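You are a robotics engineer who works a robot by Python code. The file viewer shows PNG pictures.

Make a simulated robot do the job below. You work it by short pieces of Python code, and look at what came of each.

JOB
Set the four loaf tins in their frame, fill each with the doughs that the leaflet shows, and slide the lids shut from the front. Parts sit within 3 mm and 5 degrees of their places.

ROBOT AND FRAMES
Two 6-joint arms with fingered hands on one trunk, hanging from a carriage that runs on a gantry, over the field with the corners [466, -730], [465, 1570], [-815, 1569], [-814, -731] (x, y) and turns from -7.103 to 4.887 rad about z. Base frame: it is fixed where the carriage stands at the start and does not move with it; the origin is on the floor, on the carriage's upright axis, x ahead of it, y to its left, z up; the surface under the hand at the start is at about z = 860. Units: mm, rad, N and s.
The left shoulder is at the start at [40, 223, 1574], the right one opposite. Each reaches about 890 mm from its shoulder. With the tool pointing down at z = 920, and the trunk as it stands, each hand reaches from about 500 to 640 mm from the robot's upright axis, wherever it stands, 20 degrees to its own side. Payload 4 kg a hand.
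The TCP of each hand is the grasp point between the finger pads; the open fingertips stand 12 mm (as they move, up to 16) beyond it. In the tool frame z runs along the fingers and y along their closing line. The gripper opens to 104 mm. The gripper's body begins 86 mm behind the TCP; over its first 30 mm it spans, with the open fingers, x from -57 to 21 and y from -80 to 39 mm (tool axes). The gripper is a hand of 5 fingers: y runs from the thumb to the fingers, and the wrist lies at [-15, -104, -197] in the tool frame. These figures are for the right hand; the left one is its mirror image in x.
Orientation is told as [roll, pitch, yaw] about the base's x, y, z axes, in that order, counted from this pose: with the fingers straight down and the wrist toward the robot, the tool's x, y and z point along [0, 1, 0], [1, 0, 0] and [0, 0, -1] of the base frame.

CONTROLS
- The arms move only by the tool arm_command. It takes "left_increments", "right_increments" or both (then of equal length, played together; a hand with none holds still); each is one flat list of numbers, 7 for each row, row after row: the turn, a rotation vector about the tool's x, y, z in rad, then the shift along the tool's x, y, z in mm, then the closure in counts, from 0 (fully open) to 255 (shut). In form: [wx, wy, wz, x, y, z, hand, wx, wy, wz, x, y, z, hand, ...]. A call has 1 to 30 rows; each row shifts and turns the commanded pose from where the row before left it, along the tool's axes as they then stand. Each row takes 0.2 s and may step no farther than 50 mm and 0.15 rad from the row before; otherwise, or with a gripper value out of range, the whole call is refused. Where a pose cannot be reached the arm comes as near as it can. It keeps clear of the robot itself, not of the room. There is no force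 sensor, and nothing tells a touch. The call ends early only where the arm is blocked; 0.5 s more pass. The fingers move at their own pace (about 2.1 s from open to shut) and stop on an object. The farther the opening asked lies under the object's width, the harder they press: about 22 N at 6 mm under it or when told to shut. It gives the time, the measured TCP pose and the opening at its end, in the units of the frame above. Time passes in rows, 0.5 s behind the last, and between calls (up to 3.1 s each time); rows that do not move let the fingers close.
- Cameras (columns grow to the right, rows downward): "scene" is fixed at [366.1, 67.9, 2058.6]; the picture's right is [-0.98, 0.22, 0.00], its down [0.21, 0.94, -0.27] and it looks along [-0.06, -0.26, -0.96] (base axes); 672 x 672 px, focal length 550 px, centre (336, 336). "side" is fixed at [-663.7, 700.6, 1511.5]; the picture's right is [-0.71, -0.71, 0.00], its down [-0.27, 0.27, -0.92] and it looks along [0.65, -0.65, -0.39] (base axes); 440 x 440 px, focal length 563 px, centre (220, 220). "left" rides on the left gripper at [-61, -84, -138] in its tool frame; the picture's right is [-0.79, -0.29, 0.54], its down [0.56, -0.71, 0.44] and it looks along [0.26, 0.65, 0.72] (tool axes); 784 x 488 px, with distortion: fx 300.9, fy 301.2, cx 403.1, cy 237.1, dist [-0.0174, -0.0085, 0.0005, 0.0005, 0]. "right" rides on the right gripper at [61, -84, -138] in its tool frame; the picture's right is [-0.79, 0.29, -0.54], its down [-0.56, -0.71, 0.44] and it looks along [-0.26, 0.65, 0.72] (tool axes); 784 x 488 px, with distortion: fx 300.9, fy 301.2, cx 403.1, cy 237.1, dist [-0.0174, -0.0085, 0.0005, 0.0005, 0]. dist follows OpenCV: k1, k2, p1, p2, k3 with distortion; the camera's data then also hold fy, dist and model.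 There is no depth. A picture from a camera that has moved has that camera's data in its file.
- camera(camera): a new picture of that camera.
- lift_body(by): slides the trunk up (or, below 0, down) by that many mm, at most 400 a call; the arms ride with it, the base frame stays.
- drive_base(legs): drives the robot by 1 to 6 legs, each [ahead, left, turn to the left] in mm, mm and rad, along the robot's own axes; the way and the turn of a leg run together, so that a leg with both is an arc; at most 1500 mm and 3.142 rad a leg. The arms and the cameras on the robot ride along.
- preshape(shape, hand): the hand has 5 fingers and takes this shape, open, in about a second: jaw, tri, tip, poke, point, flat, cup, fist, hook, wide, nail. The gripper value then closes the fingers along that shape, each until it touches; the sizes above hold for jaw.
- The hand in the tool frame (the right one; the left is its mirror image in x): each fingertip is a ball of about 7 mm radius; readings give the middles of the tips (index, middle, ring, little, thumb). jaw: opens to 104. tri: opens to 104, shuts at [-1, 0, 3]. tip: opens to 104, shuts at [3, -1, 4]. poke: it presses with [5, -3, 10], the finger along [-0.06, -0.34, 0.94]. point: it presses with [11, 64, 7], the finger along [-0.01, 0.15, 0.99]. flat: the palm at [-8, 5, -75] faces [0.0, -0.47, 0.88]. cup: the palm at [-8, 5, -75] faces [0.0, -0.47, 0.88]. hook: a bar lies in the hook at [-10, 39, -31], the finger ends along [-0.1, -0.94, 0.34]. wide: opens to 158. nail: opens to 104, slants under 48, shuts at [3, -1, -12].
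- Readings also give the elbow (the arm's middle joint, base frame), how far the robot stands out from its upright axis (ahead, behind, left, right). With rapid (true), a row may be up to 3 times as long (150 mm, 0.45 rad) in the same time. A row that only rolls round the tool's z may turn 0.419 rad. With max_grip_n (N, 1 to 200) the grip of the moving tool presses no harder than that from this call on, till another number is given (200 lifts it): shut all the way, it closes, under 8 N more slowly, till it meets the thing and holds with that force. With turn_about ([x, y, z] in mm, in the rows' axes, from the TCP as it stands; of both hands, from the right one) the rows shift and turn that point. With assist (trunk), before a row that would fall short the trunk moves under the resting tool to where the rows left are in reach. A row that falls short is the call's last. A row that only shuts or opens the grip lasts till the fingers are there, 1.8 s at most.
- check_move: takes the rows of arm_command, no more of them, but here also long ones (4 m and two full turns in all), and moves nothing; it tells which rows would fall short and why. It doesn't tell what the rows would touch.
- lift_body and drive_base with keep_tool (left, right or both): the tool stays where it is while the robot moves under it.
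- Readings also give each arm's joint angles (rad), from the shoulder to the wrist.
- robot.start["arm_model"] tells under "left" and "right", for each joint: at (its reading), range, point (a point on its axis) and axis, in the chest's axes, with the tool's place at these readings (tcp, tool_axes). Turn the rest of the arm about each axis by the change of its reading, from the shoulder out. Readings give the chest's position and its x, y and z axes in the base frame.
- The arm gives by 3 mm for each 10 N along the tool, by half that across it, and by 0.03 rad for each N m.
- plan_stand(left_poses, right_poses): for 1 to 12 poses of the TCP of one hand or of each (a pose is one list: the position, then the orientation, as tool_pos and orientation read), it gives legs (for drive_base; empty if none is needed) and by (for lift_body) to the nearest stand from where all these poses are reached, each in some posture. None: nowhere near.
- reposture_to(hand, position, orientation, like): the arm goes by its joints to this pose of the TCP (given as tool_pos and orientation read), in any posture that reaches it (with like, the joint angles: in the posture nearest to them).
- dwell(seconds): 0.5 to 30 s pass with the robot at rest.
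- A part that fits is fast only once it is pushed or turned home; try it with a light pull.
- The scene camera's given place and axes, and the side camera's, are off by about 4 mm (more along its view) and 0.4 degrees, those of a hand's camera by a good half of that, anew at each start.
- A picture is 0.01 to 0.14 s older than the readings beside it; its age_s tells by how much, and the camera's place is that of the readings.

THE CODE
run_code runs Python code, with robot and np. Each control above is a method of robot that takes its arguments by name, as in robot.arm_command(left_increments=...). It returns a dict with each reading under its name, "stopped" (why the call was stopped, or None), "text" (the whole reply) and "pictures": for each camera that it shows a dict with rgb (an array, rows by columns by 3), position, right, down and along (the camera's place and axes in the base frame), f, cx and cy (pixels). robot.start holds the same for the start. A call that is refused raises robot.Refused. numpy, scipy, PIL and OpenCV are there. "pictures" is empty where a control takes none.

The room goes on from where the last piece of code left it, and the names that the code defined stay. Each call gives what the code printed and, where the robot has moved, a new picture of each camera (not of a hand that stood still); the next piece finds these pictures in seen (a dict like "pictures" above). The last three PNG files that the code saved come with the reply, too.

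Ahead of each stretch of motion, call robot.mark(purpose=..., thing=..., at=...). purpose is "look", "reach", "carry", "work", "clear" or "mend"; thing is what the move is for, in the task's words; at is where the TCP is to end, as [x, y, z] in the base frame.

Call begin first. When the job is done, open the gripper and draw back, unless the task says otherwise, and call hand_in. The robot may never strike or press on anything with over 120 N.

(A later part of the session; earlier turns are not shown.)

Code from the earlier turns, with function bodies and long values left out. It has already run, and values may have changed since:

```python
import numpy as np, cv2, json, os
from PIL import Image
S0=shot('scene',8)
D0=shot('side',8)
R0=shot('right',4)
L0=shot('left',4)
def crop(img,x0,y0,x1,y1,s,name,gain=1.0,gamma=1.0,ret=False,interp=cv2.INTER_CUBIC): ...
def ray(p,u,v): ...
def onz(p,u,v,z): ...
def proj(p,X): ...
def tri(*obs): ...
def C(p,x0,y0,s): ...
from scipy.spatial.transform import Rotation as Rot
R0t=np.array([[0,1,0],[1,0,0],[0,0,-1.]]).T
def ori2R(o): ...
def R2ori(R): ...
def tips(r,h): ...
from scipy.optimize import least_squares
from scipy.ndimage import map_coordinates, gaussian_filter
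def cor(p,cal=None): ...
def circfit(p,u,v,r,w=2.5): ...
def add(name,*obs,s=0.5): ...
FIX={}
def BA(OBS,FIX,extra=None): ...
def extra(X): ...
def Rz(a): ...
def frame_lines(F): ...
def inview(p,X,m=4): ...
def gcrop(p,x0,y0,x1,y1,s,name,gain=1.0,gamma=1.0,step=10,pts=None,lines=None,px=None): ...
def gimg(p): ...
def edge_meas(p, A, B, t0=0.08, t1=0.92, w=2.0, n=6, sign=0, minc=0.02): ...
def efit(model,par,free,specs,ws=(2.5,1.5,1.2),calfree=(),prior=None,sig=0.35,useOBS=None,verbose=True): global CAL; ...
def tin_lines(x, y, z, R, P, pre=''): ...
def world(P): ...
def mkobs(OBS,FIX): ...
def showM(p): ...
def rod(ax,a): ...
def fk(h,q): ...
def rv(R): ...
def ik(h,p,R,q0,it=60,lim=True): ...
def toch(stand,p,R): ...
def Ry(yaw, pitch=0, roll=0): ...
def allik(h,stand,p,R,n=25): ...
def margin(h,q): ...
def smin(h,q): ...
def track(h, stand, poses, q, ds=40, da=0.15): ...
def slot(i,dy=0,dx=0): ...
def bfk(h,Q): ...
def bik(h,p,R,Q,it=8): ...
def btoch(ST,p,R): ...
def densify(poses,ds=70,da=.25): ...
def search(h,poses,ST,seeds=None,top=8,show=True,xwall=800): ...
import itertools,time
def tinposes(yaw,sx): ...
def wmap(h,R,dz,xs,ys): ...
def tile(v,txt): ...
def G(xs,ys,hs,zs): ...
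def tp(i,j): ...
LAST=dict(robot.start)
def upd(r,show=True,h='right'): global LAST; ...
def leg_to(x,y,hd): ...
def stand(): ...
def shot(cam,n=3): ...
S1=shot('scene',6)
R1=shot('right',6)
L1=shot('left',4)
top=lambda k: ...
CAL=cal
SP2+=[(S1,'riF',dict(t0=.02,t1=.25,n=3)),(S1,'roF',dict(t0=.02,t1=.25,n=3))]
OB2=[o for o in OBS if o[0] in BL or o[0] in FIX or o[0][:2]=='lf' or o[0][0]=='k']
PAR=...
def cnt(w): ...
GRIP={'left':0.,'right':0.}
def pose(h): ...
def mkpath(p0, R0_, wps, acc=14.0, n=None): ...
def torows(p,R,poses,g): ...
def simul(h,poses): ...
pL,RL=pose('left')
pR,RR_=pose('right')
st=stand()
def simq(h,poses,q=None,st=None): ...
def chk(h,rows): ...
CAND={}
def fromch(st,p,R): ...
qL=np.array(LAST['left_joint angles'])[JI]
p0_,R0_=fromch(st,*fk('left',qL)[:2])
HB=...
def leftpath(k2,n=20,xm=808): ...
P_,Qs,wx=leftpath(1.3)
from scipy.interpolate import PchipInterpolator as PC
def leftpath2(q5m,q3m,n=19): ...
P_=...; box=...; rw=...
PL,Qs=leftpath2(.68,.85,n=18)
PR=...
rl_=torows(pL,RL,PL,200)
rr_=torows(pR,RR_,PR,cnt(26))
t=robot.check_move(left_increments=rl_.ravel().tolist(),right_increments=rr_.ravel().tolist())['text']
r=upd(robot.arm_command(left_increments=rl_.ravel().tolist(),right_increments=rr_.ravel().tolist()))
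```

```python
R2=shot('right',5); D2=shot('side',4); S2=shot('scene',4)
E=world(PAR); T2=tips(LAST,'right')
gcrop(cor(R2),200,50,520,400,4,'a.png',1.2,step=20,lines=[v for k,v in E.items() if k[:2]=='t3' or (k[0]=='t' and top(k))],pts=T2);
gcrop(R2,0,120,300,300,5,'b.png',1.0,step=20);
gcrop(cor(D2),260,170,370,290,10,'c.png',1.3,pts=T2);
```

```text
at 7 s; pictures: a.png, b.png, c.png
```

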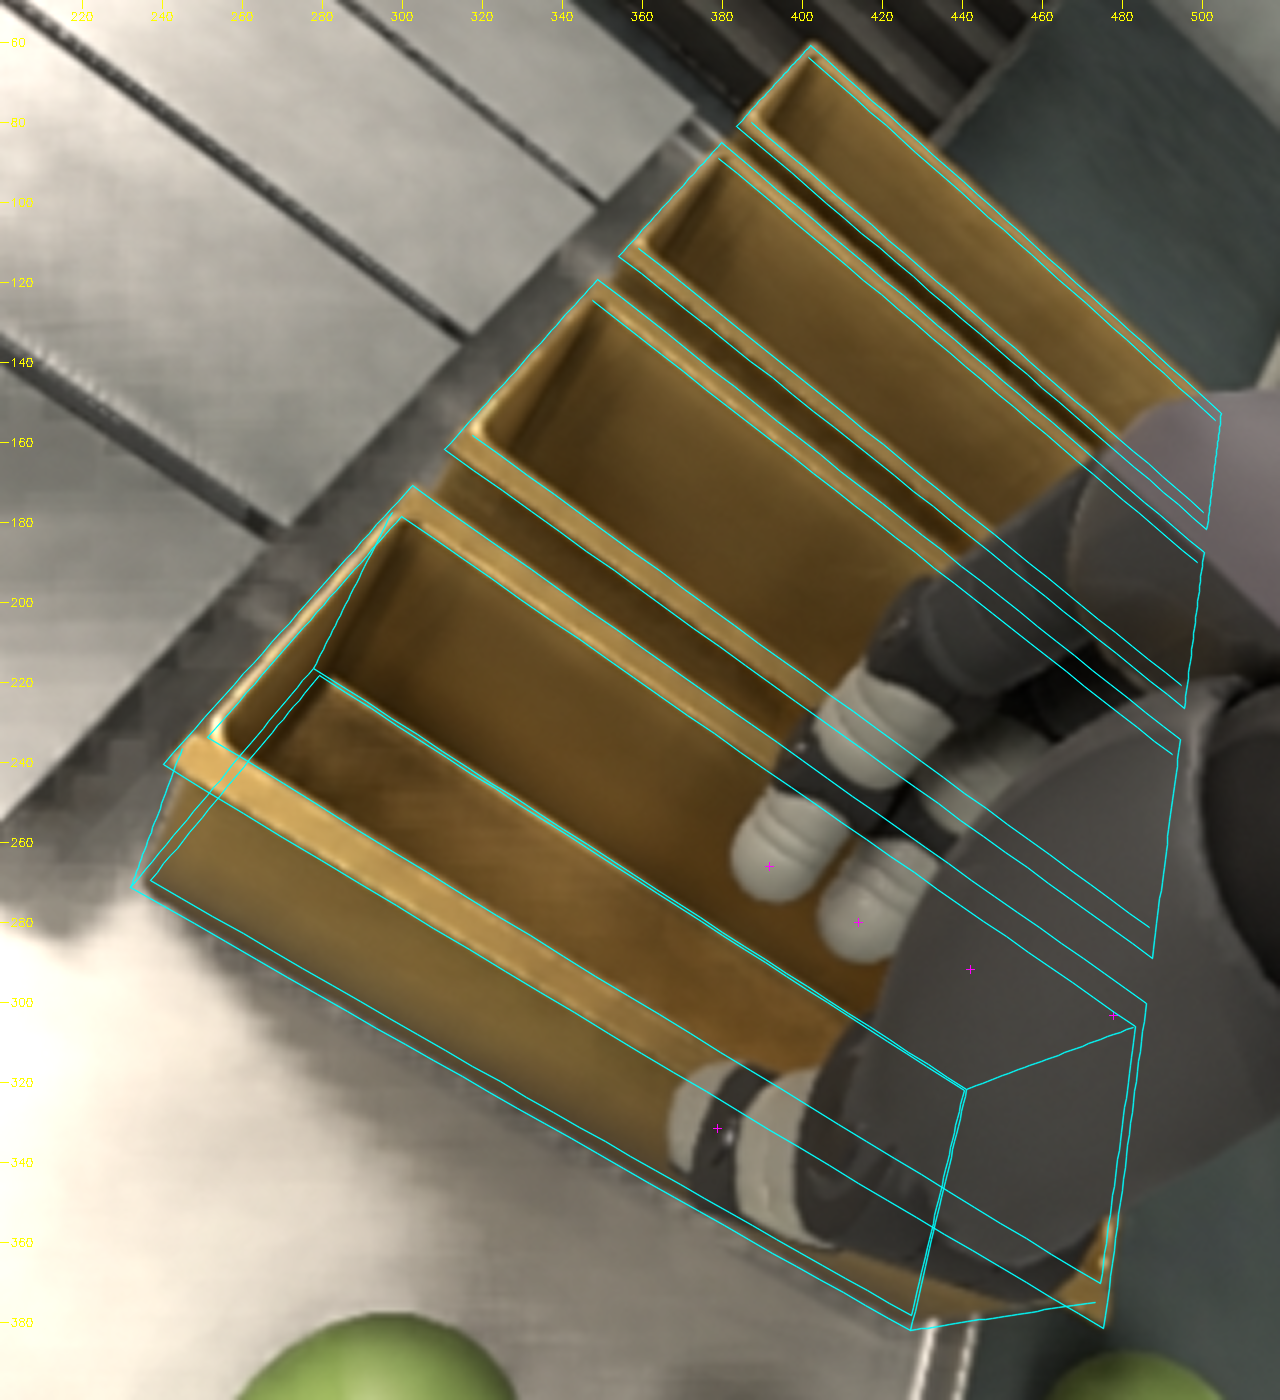

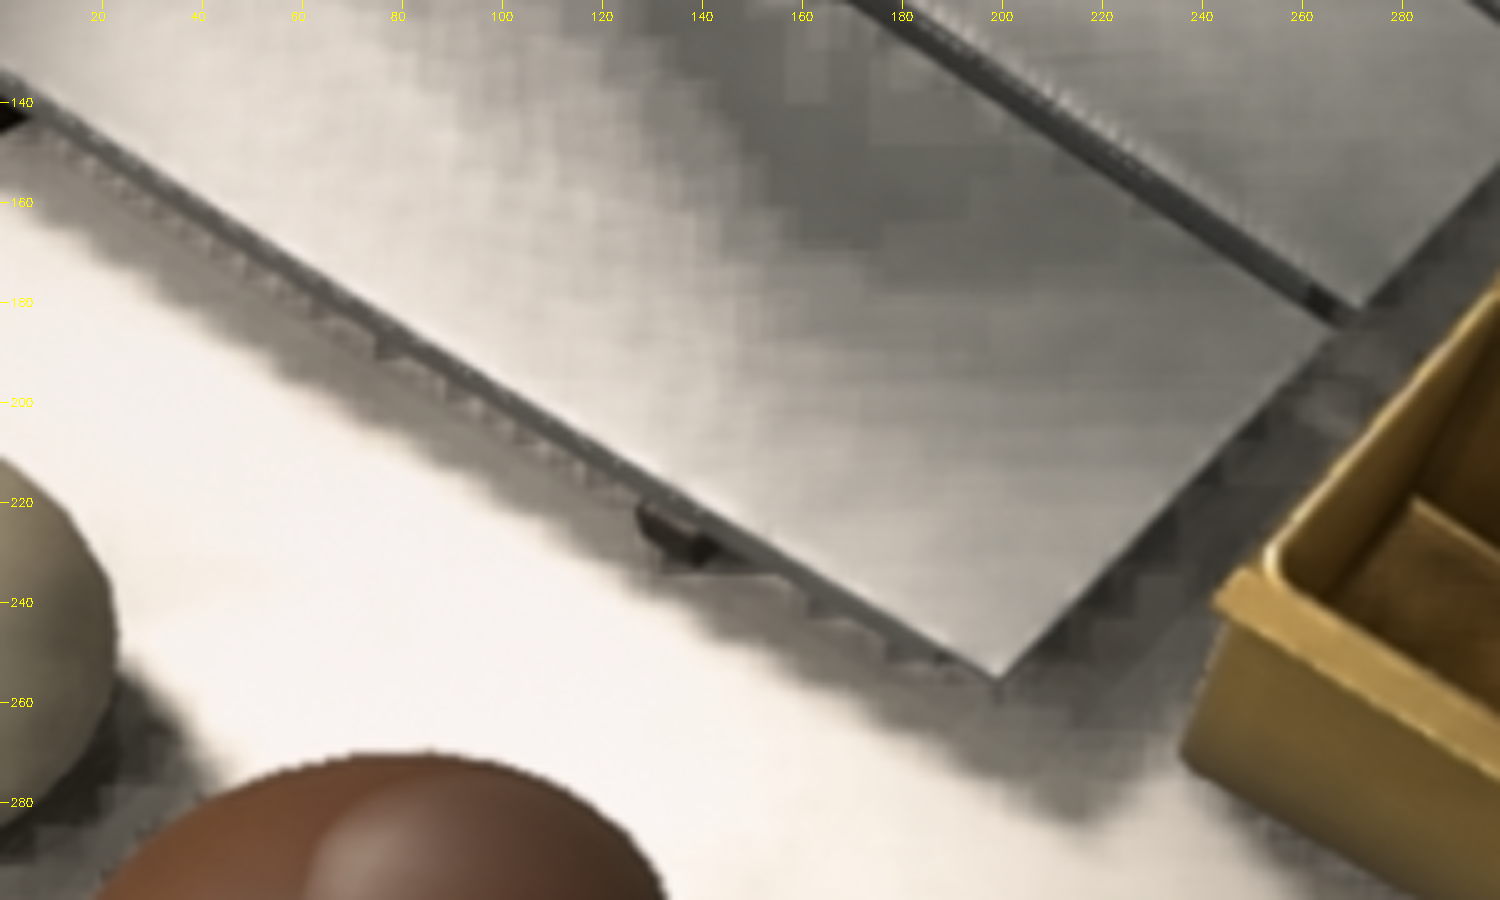

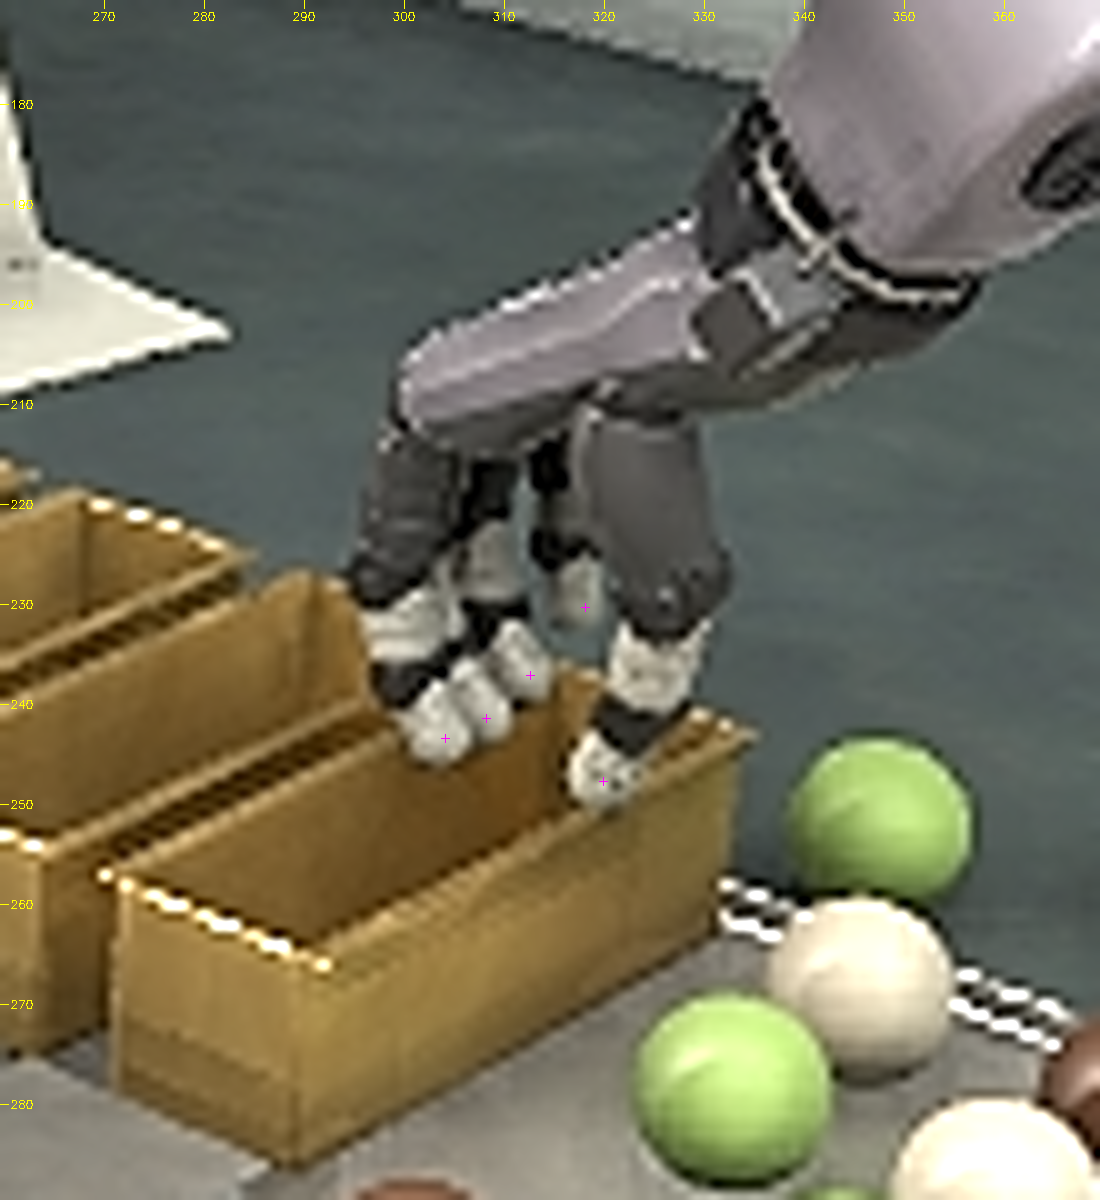

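```python
def cor(p,cal=None):
    cal=cal or CAL; c=cal[p['cam']]+cal.get(p.get('vid'),0)
    M=np.stack([p['right'],p['down'],p['along']],1).astype(float)
    U,_,Vt=np.linalg.svd(M); M=U@Vt
    q=dict(p); q['position']=np.array(p['position'])+M@c[3:]
    M=M@Rot.from_rotvec(c[:3]/1000).as_matrix()
    q['right'],q['down'],q['along']=M.T
    return q
def csig(c): return np.array([5,5,5,3.5,3.5,6]) if c in('scene','side') else np.array([3,3,3,2,2,3.]) if c in('left','right') else np.array([.8,.8,.8,.6,.6,.6])
def efit(model,par,free,specs,ws=(2.5,1.5,1.2),calfree=(),prior=None,sig=0.35,useOBS=None,verbose=True):
    global CAL
    par=dict(par)
    for c in calfree: CAL.setdefault(c,np.zeros(6))
    for w in ws:
        E=model(par); M=[]
        for sp in specs:
            p,k=sp[:2]; kw=dict(sp[2]) if len(sp)>2 else {}
            kw['w']=kw.get('w',1)*w
            for t,uv,nn in edge_meas(p,*E[k],**kw): M.append((p,k,t,uv,nn))
        views={id(m[0]):m[0] for m in M}
        idx={v:[i for i,m in enumerate(M) if id(m[0])==v] for v in views}
        UV=np.array([m[3] for m in M]); NN=np.array([m[4] for m in M]); TT=np.array([m[2] for m in M])[:,None]
        def un(x):
            P=dict(par); P.update(zip(free,x)); cal=dict(CAL)
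            for i,c in enumerate(calfree): cal[c]=x[len(free)+6*i:len(free)+6*i+6]
            return P,cal
        def res(x):
            P,cal=un(x); E=model(P); A=np.array([E[m[1]][0] for m in M]);B=np.array([E[m[1]][1] for m in M]); X=A+TT*(B-A); r=np.zeros(len(M))
            for v,ii in idx.items(): r[ii]=((proj(cor(views[v],cal),X[ii])-UV[ii])*NN[ii]).sum(1)
            return r
        def f(x):
            P,cal=un(x); r=res(x)/sig; r=list(np.sign(r)*np.sqrt(2*(np.sqrt(1+r*r)-1)))
            for c in calfree: r+=list(cal[c]/csig(c))
            for k,(m,s) in (prior or {}).items(): r.append((P[k]-m)/s)
            if useOBS: r+=list(useOBS(P,cal))
            return np.array(r)
        x0=np.r_[[par[k] for k in free],*[CAL[c] for c in calfree]]
        s=least_squares(f,x0,x_scale='jac',ftol=1e-5); par,CAL=un(s.x)
    r=res(s.x); sd=np.sqrt(np.diag(np.linalg.pinv(s.jac.T@s.jac)))
    if verbose:
        print('n',len(M),'rms',round(float(np.sqrt(np.mean(r**2))),2),'med',round(float(np.median(abs(r))),2)); print({k:(round(float(par[k]),4 if abs(par[k])<1 else 1),round(float(d),4 if abs(par[k])<1 else 1)) for k,d in zip(free,sd)})
    efit.M=M; efit.r=r
    return par
def gimg(p):
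    if 'g' not in p: p['g']=gaussian_filter((p['rgb'].astype(float)+8)**.75/40,(0.5,0.5,0))
    return p['g']
for n,p in dict(R0=R0,R1=R1,R2=R2,L0=L0,L1=L1).items(): p['vid']=n
for p in (S0,D0,R0,R1,L0,L1,S1): p.pop('g',None)
SP3=[sp for sp in SP2 if not(sp[1] in('roB','roF') and sp[0]['cam']=='right')]+[(S2,k) for k in ['roB','riB','sL0','sR0','sL1','sR1','sL2','sR2','sL3','sR3']]+[(S2,'riF',dict(t0=.7,t1=.96,n=3)),(S2,'roF',dict(t0=.7,t1=.96,n=3))]
SP3+=[(R2,'t3foR',dict(t0=.55,t1=.97,w=1.3)),(R2,'t3fiR',dict(t0=.55,t1=.95,w=1.3)),(R2,'t3foL',dict(t0=.65,t1=.97,w=1.3)),(R2,'t3fiL',dict(t0=.65,t1=.95,w=1.2)),(R2,'t3boR',dict(t0=.5,t1=.97,w=1.3)),(R2,'t3vFR',dict(t0=.3,n=3,w=1.5)),(R2,'t3eoB',dict(t0=.02,t1=.2,n=2,w=1.3))]
SP3+=[(R2,'t%deoF'%i,dict(n=4,w=1.2)) for i in range(4)]+[(R2,'t%dfo%s'%(i,s),dict(t0=.6,t1=.97,n=3,w=.8)) for i in range(3) for s in 'LR']
PAR.update(zt=887.5,W=186.,t=4.5)
t=time.time()
PAR=efit(world,PAR,['cx','cy','yaw','L','W','zt','zd','zb','zf','t','slot','pitch','tw','tl','th','bw','wt','tx','tp','ty','tz','tyaw'],SP3,ws=(2.2,1.4),calfree=['scene','side','left','right','R0','R1','R2','L0','L1'],useOBS=mkobs(OB2,FIX),prior=dict(pitch=(80,.1),tp=(78,.1),tyaw=(0,.001),wt=(2,.3),zt=(887,1.)))
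print(CAL,time.time()-t)
E=world(PAR)
gcrop(cor(R2),200,50,520,400,4,'a.png',1.2,step=20,lines=[v for k,v in E.items() if k[:2]=='t3' or (k[0]=='t' and top(k))],pts=T2);
gcrop(cor(L1),400,230,784,488,3.5,'b.png',2.2,.8,step=20,lines=[v for k,v in E.items() if top(k)]);
gcrop(cor(L0),470,70,784,488,3,'c.png',2.2,0.8,step=20,lines=[v for k,v in E.items() if top(k)]);
```

```text
n 685 rms 0.3 med 0.15
{'cx': (532.9, 0.6), 'cy': (-191.3, 0.6), 'yaw': (-0.0681, 0.0011), 'L': (325.8, 0.4), 'W': (177.6, 0.4), 'zt': (887.1, 0.6), 'zd': (881.9, 0.5), 'zb': (858.7, 0.8), 'zf': (867.5, 0.5), 't': (0.5718, 0.206), 'slot': (60.7, 0.1), 'pitch': (80.0, 0.1), 'tw': (66.2, 0.1), 'tl': (172.9, 0.2), 'th': (58.0, 0.5), 'bw': (55.8, 0.4), 'wt': (1.6, 0.2), 'tx': (287.0, 0.5), 'tp': (77.9, 0.1), 'ty': (-308.6, 0.6), 'tz': (922.3, 0.5), 'tyaw': (0.0013, 0.0008)}
{'scene': array([-4.27, -0.15,  5.8 ,  0.57,  1.17, -6.48]), 'side': array([-2.19,  4.07, -1.64, -2.09, -3.7 ,  2.61]), 'left': array([ 6.58, -0.85,  3.51,  2.74, -0.18,  4.85]), 'right': array([ 0.71, -0.27,  1.34,  2.48,  3.29,  0.08]), 'R0': array([ 1.66, -1.42, -1.27, -0.28,  0.75, -0.83]), 'R1': array([-0.25,  1.36,  0.63,  0.67,  0.07,  1.28]), 'R2': array([-1.35,  0.04,  0.73, -0.17, -0.53, -0.45]), 'L0': array([ 0.08,  0.14,  0.12, -0.11,  0.16, -0.31]), 'L1': array([ 0.39, -0.2 ,  0.13,  0.35, -0.17,  0.51])} 29.39184546470642
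at 7 s; pictures: a.png, b.png, c.png
```

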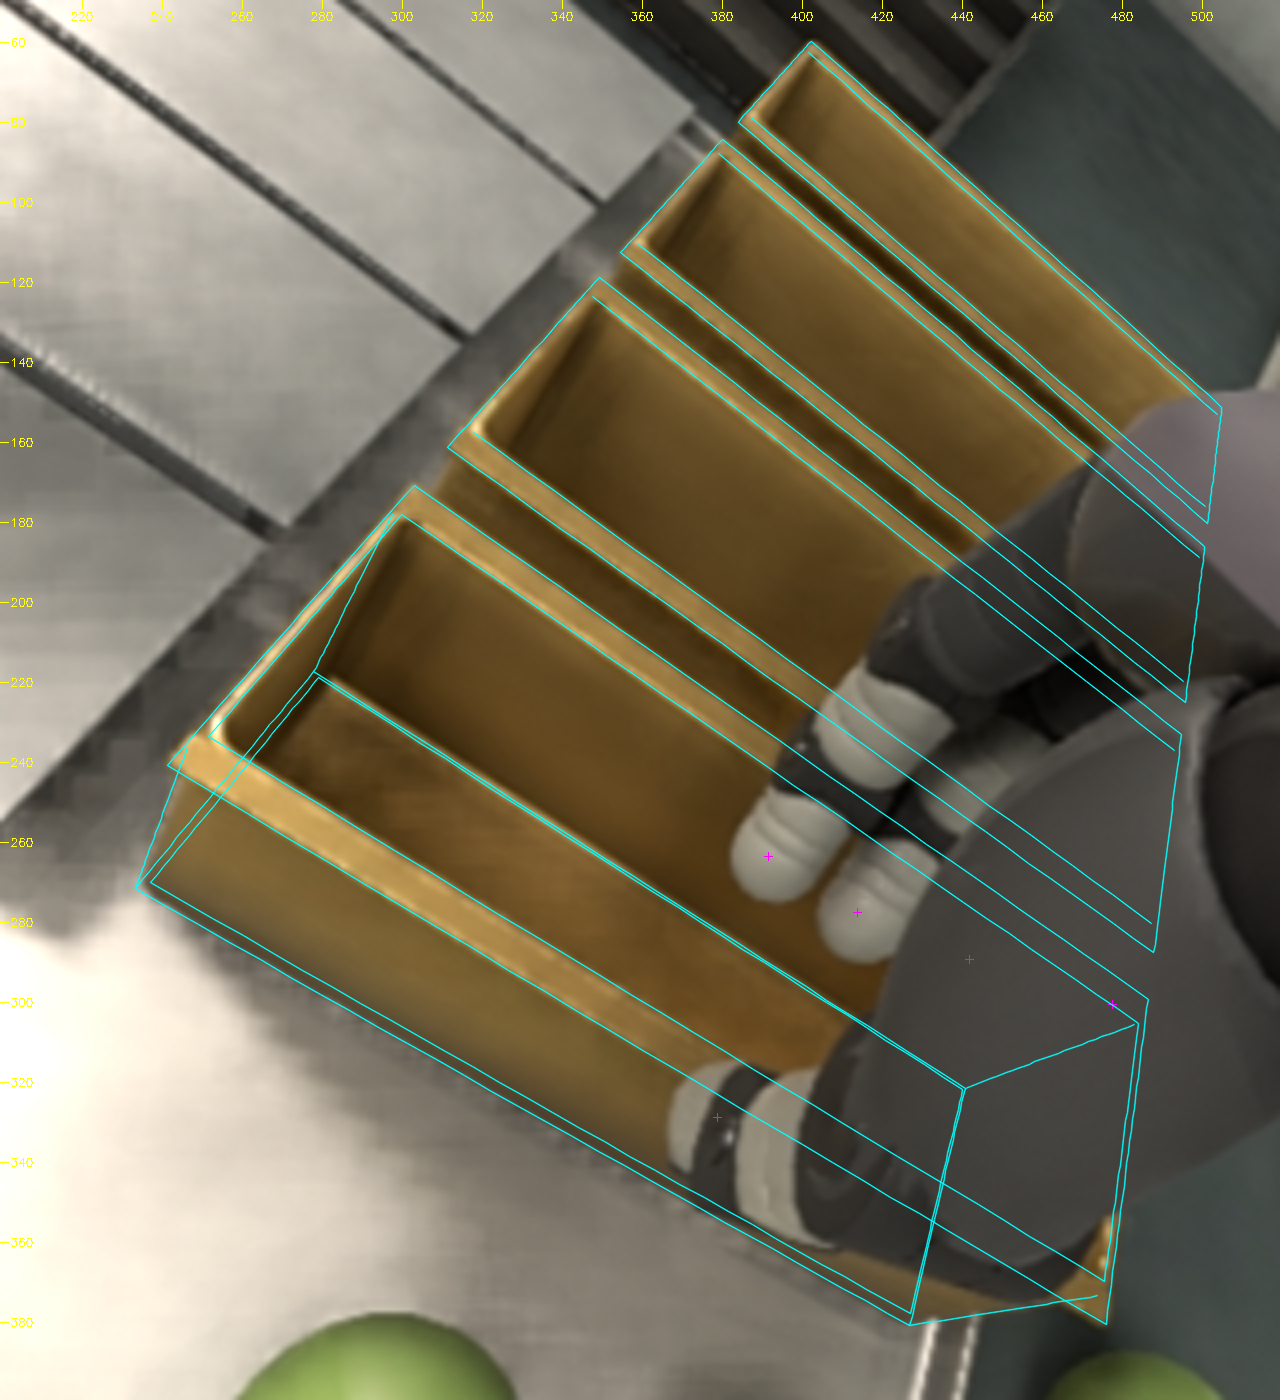

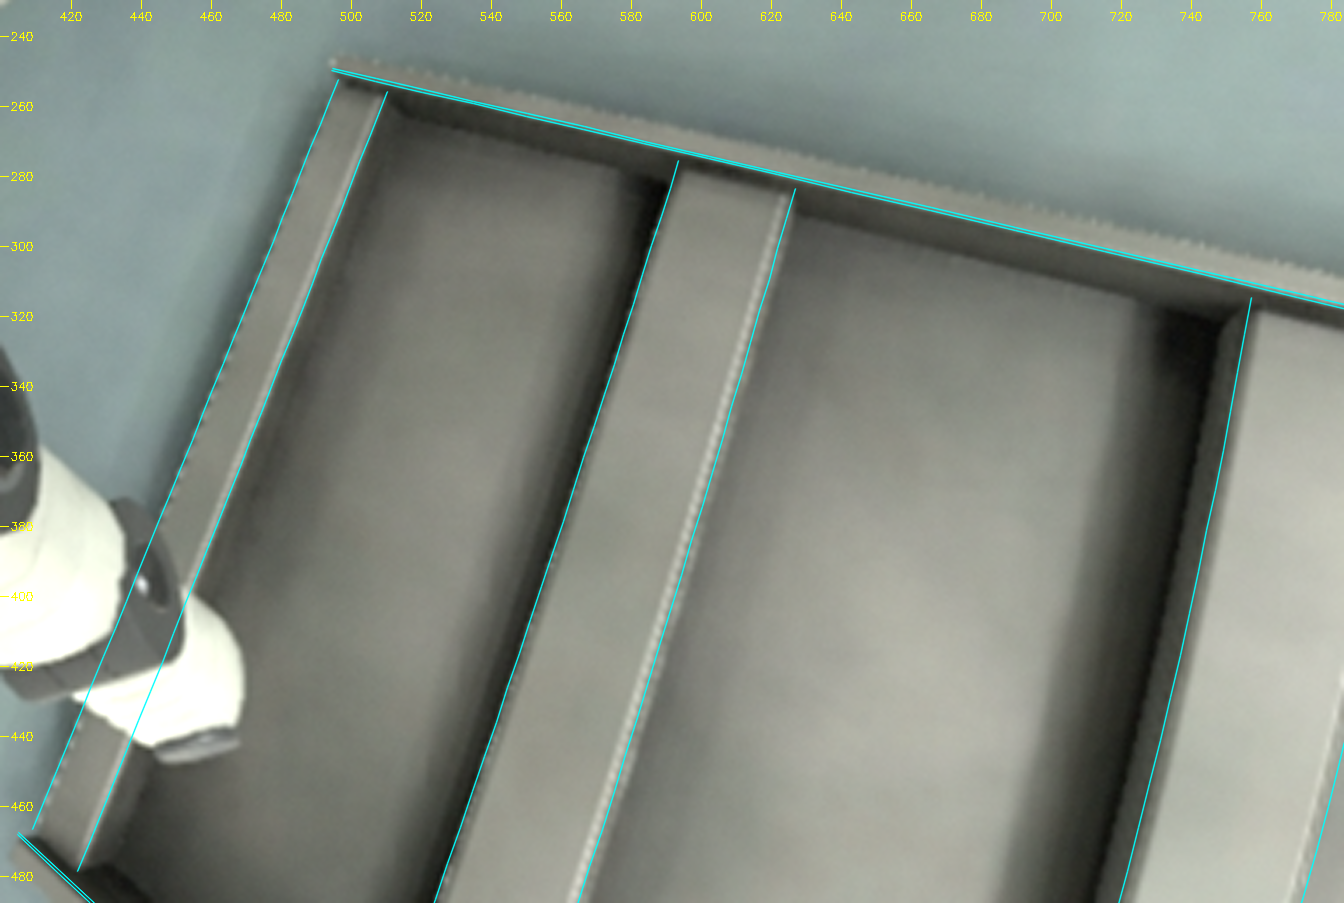

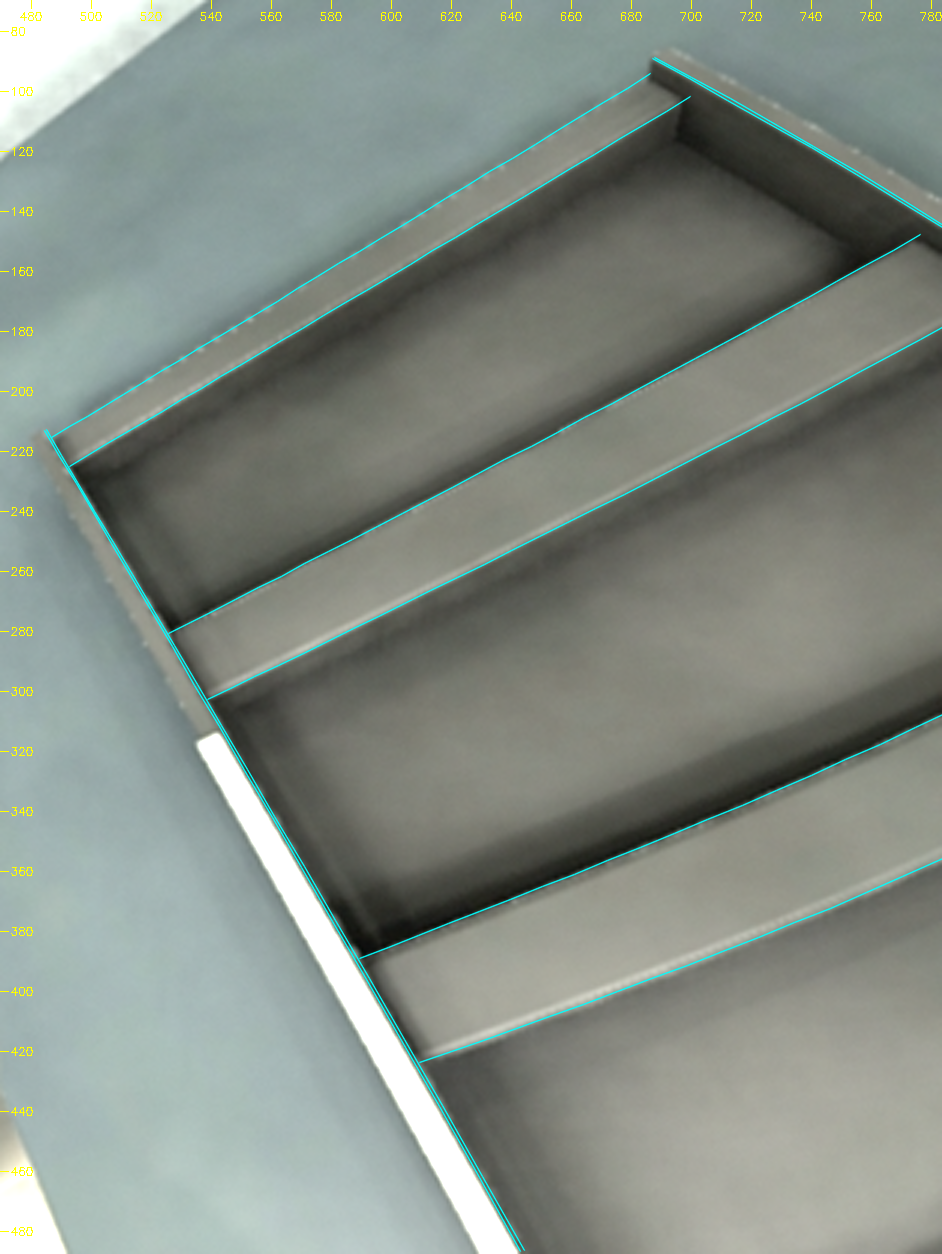

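```python
PAR.update(W=185.5,t=4.5,zb=862.)
CMD={}
def cur(h='right'):
    p,R=pose(h)
    return p,R
def run(segs,h='right',check=True,show=True,dry=False,start=None,**kw):
    # segs: list of (waypoints or int rows to hold, grip counts)
    p,R=start or cur(h); rows=[]; allp=[]; a,A_=p,R
    for wps,g in segs:
        P_=[(a,A_)]*wps if isinstance(wps,int) else mkpath(a,A_,wps)
        gg=g(len(P_)) if callable(g) else g
        rows.append(torows(a,A_,P_,gg)); allp+=P_; a,A_=P_[-1]
    rows=np.vstack(rows); rows[np.abs(rows)<1e-9]=0
    o=simq(h,allp); print('rows',len(rows),'err %.1f margin %.2f smin %.0f dq %.2f'%o[:4],o[4])
    if check:
        t=chk(h,rows[:30])
        if not t.startswith('OK'): print(t); assert dry
    if dry: return rows
    assert o[0]<1.5
    for i in range(0,len(rows),30):
        r=upd(robot.arm_command(**{h+'_increments':rows[i:i+30].ravel().tolist()},**kw),show,h)
        if r['stopped']: print(r['text']); break
    CMD[h]=(a,A_); GRIP[h]=rows[-1,6]; q,Q=pose(h)
    if show: print('  off target',q-a,1000*rv(Q@A_.T))
    return r
robot.mark(purpose='reach',thing='loaf tin',at=[26.3,-308.6,906])
run([([([26.3,-308.6,935],Ry(0),18,8),([26.3,-308.6,906],Ry(0),14)],cnt(26)),(1,255)])
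print(LAST['right_fingertips'])
R3=shot('right',3); G3=pose('right')
robot.mark(purpose='carry',thing='loaf tin',at=[*slot(0,0,-27),908])
run([([([26.3,-308.6,980],Ry(0),22)],255)],start=CMD['right'])
print(LAST['right_fingertips'])
```

```text
rows 5 err 0.0 margin 0.70 smin 51 dq 0.08 [-0.29  0.83  0.91  1.95 -0.94 -1.89]
t 9.6 stop None | right [24.9, -310.0, 907.6] [-0.002, 0.0, -0.001] w 0.1 | base [278.2, 240.4, -0.755]
  off target [-1.4 -1.4  1.6] [-2.  0. -1.]
[[6.2, 5.9, 3.3], [-9.6, 5.0, 2.9], [-25.7, 3.1, 0.0], [-44.1, 2.7, -12.9], [0.3, -6.9, 2.0]]
rows 5 err 0.0 margin 0.51 smin 56 dq 0.12 [-0.64  1.09  1.3   2.23 -0.72 -1.76]
t 11.0 stop None | right [25.7, -309.5, 980.6] [-0.004, 0.002, -0.001] w 0.1 | base [278.2, 240.4, -0.755]
  off target [-0.6 -0.9  0.6] [-4.  2. -1.]
[[6.2, 5.9, 3.3], [-9.6, 5.0, 2.9], [-25.7, 3.1, 0.0], [-44.1, 2.7, -12.9], [0.3, -6.9, 2.0]]
at 11 s; pictures: scene, right, side
```

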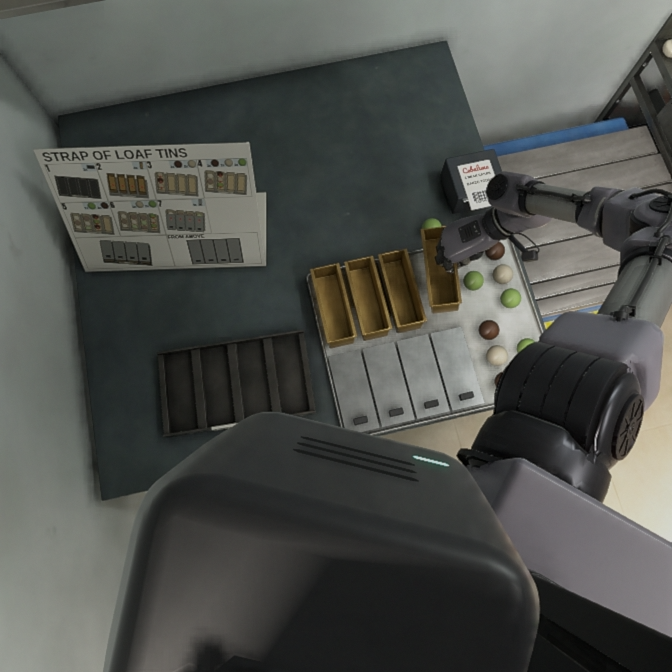

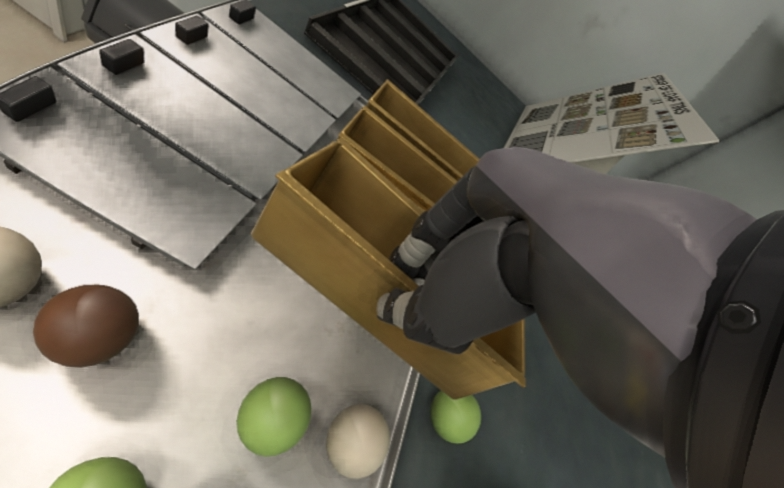

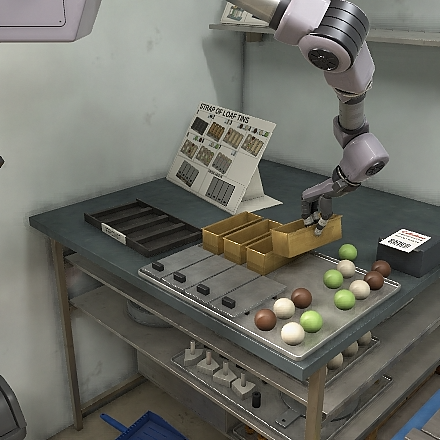

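```python
R4=shot('right',4); D4=shot('side',4); S4=shot('scene',4)
gcrop(R4,230,120,550,410,4,'a.png',1.3,step=20);
a=gcrop(D4,260,185,355,275,8,None,1.3); b=gcrop(S4,400,220,480,310+10,7.2,None,1.3); Image.fromarray(np.hstack([a,b[:720]])).save('b.png')
gcrop(R3,230,120,550,410,4,'c.png',1.3,step=20);
```

```text
at 11 s; pictures: a.png, b.png, c.png
```

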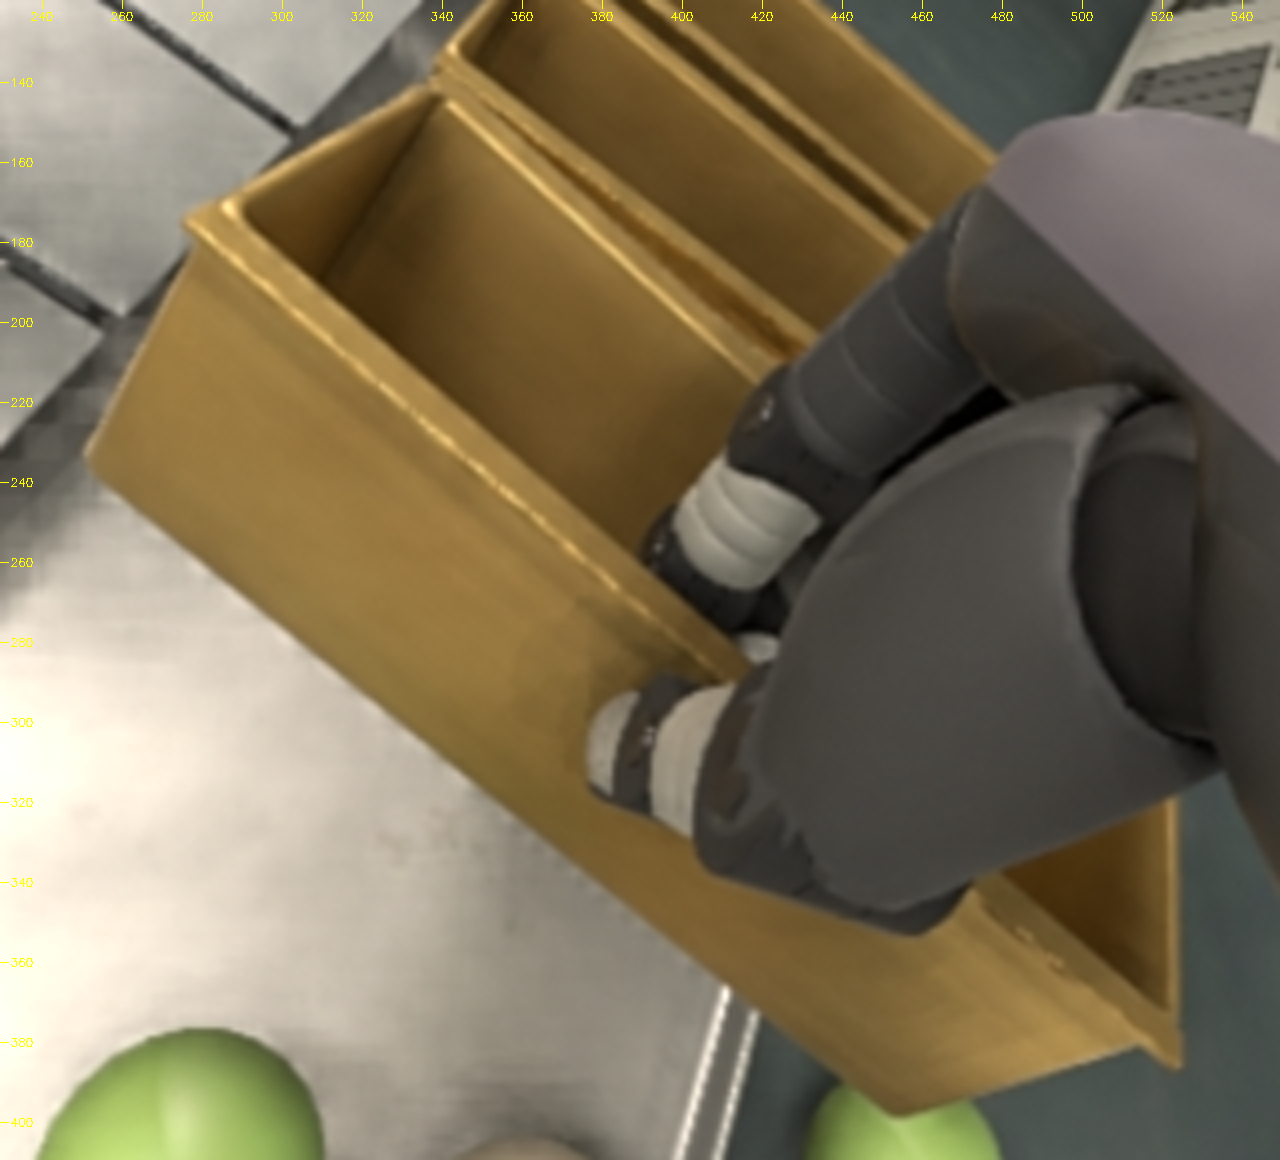

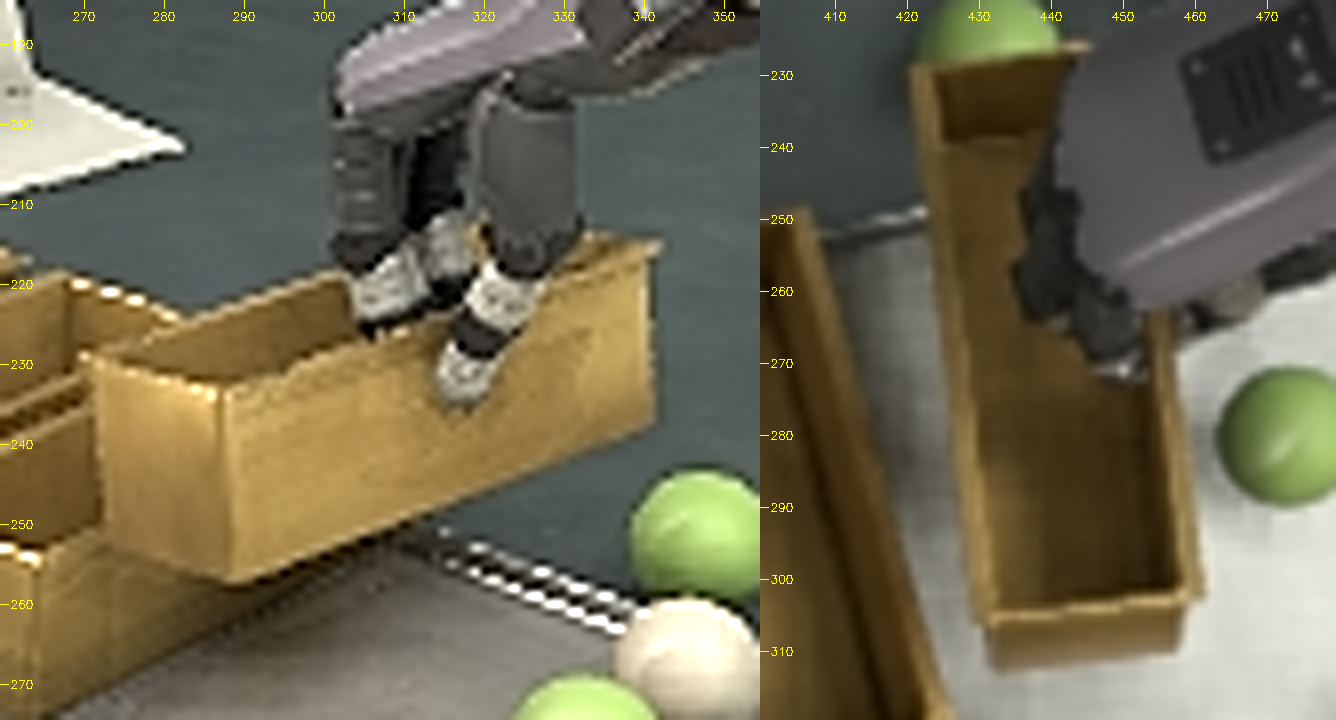

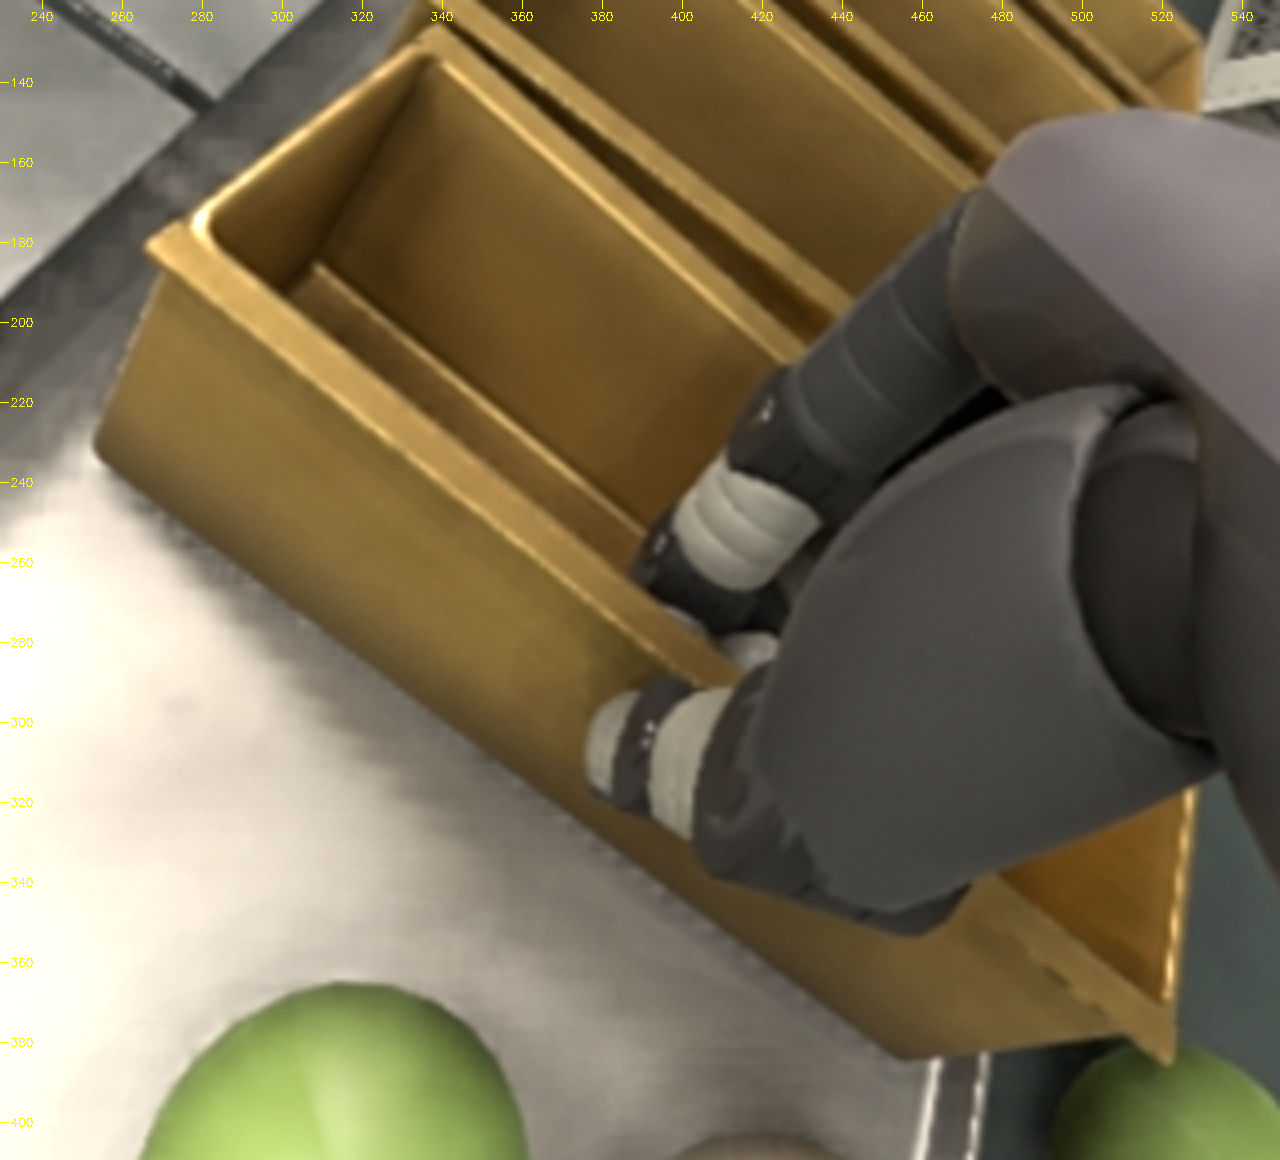

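```python
def tinpt(n,P=None):
    P=P or PAR; sx={'L':1,'R':-1}[n[1]]; sy={'F':1,'B':-1}[n[0]]
    return np.array([sx*P['bw']/2,sy*P['tl']/2,-P['th']]) if n.endswith('b') else np.array([sx*P['tw']/2,sy*P['tl']/2,0])
def RV(P): return Rot.from_rotvec([P['rx'],P['ry'],P['rz']]).as_matrix()
def pnp(obs,x0,pt=tinpt):
    def f(x): R=Rot.from_rotvec(x[3:]).as_matrix(); return np.concatenate([proj(cor(p),x[:3]+R@pt(n))[0]-[u,v] for n,(p,u,v) in obs])
    s=least_squares(f,x0,loss='soft_l1'); print('pnp',s.x[:3],np.degrees(s.x[3:]),'res',s.fun.round(1)); return dict(zip(['x','y','z','rx','ry','rz'],s.x))
def held(P): return tin_lines(P['x'],P['y'],P['z'],RV(P),PAR)
c=C(R4,230,120,4); d=C(D4,260,185,8); e=C(S4,400,220,7.2)
H=pnp([('FR',c(183,222)),('FL',c(437,78)),('BR',c(1184,1068)),('FRb',c(86,460)),('BRb',c(900,1118)),('FL',d(78,355)),('BR',d(664,241)),('FRb',d(235,584)),('BRb',d(657,422)),('BL',e(911-760,63)),('FR',e(1206-760,596)),('FL',e(976-760,624))],[53,-308,990,0,.2,.1])
def heldspec(r): return [(r,'foR',dict(t0=.6,t1=.98,n=5)),(r,'boR',dict(t0=.55,t1=.97,n=5)),(r,'boR',dict(t0=.03,t1=.25,n=2)),(r,'vFR',dict(t0=.2,n=3)),(r,'vBR',dict(t0=.2,n=3)),(r,'eoF',dict(t0=.15,t1=.85,n=4)),(r,'eoB',dict(t0=.03,t1=.4,n=3)),(r,'fiR',dict(t0=.62,t1=.95,n=4))]
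F6=['x','y','z','rx','ry','rz']
H=efit(held,H,F6,heldspec(R4),ws=(2.5,1.5))
def inhand(H,g=None):
    p,R=g or pose('right'); t=R.T@(np.array([H['x'],H['y'],H['z']])-p); Q=R.T@RV(H); print('in hand',t,np.degrees(rv(R0t@Q))); return t,Q
IH=inhand(H)
c=C(R3,230,120,4); H3=pnp([('FR',c(143,245)),('FL',c(433,26)),('BR',c(1173,1066)),('FRb',c(92,450)),('BRb',c(900,1062))],[53,-308,922,0,0,.1]); H3=efit(held,H3,F6,heldspec(R3),ws=(2.5,1.5)); inhand(H3,G3)
gcrop(cor(R4),230,120,550,410,4,'a.png',1.3,step=20,lines=held(H).values());
a=gcrop(cor(D4),260,185,355,275,8,None,1.3,lines=held(H).values()); b=gcrop(cor(S4),400,220,480,310+10,7.2,None,1.3,lines=held(H).values()); Image.fromarray(np.hstack([a,b[:720]])).save('b.png')
```

```text
pnp [  54.49 -314.31  992.8 ] [-1.03  9.17 -9.53] res [-0.4  0.   2.9 -1.2 -1.  -0.7 -0.5  1.   0.6  0.7  0.1 -0.2 -0.2  0.1  0.1  0.3  0.3 -0.1 -0.2 -0.2 -0.2 -0.1 -0.9 -0.6]
n 29 rms 0.24 med 0.09
{'x': (53.4, 0.3), 'y': (-314.8, 0.3), 'z': (993.8, 0.3), 'rx': (0.0065, 0.0058), 'ry': (0.1574, 0.0036), 'rz': (-0.1522, 0.0038)}
in hand [ -5.31  27.69 -13.24] [ 0.6   8.92 -8.65]
pnp [  53.1  -310.19  922.61] [-0.83  0.02 -6.7 ] res [-0.3  0.5  1.6 -0.1 -0.8 -0.8 -0.6 -0.3  1.8  0.8]
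n 29 rms 0.56 med 0.23
{'x': (53.9, 0.3), 'y': (-310.3, 0.4), 'z': (921.1, 0.4), 'rx': (-0.0176, 0.0082), 'ry': (0.0162, 0.0037), 'rz': (-0.1183, 0.0046)}
in hand [ -0.27  29.05 -13.53] [-0.9   0.93 -6.72]
at 11 s; pictures: a.png, b.png
```

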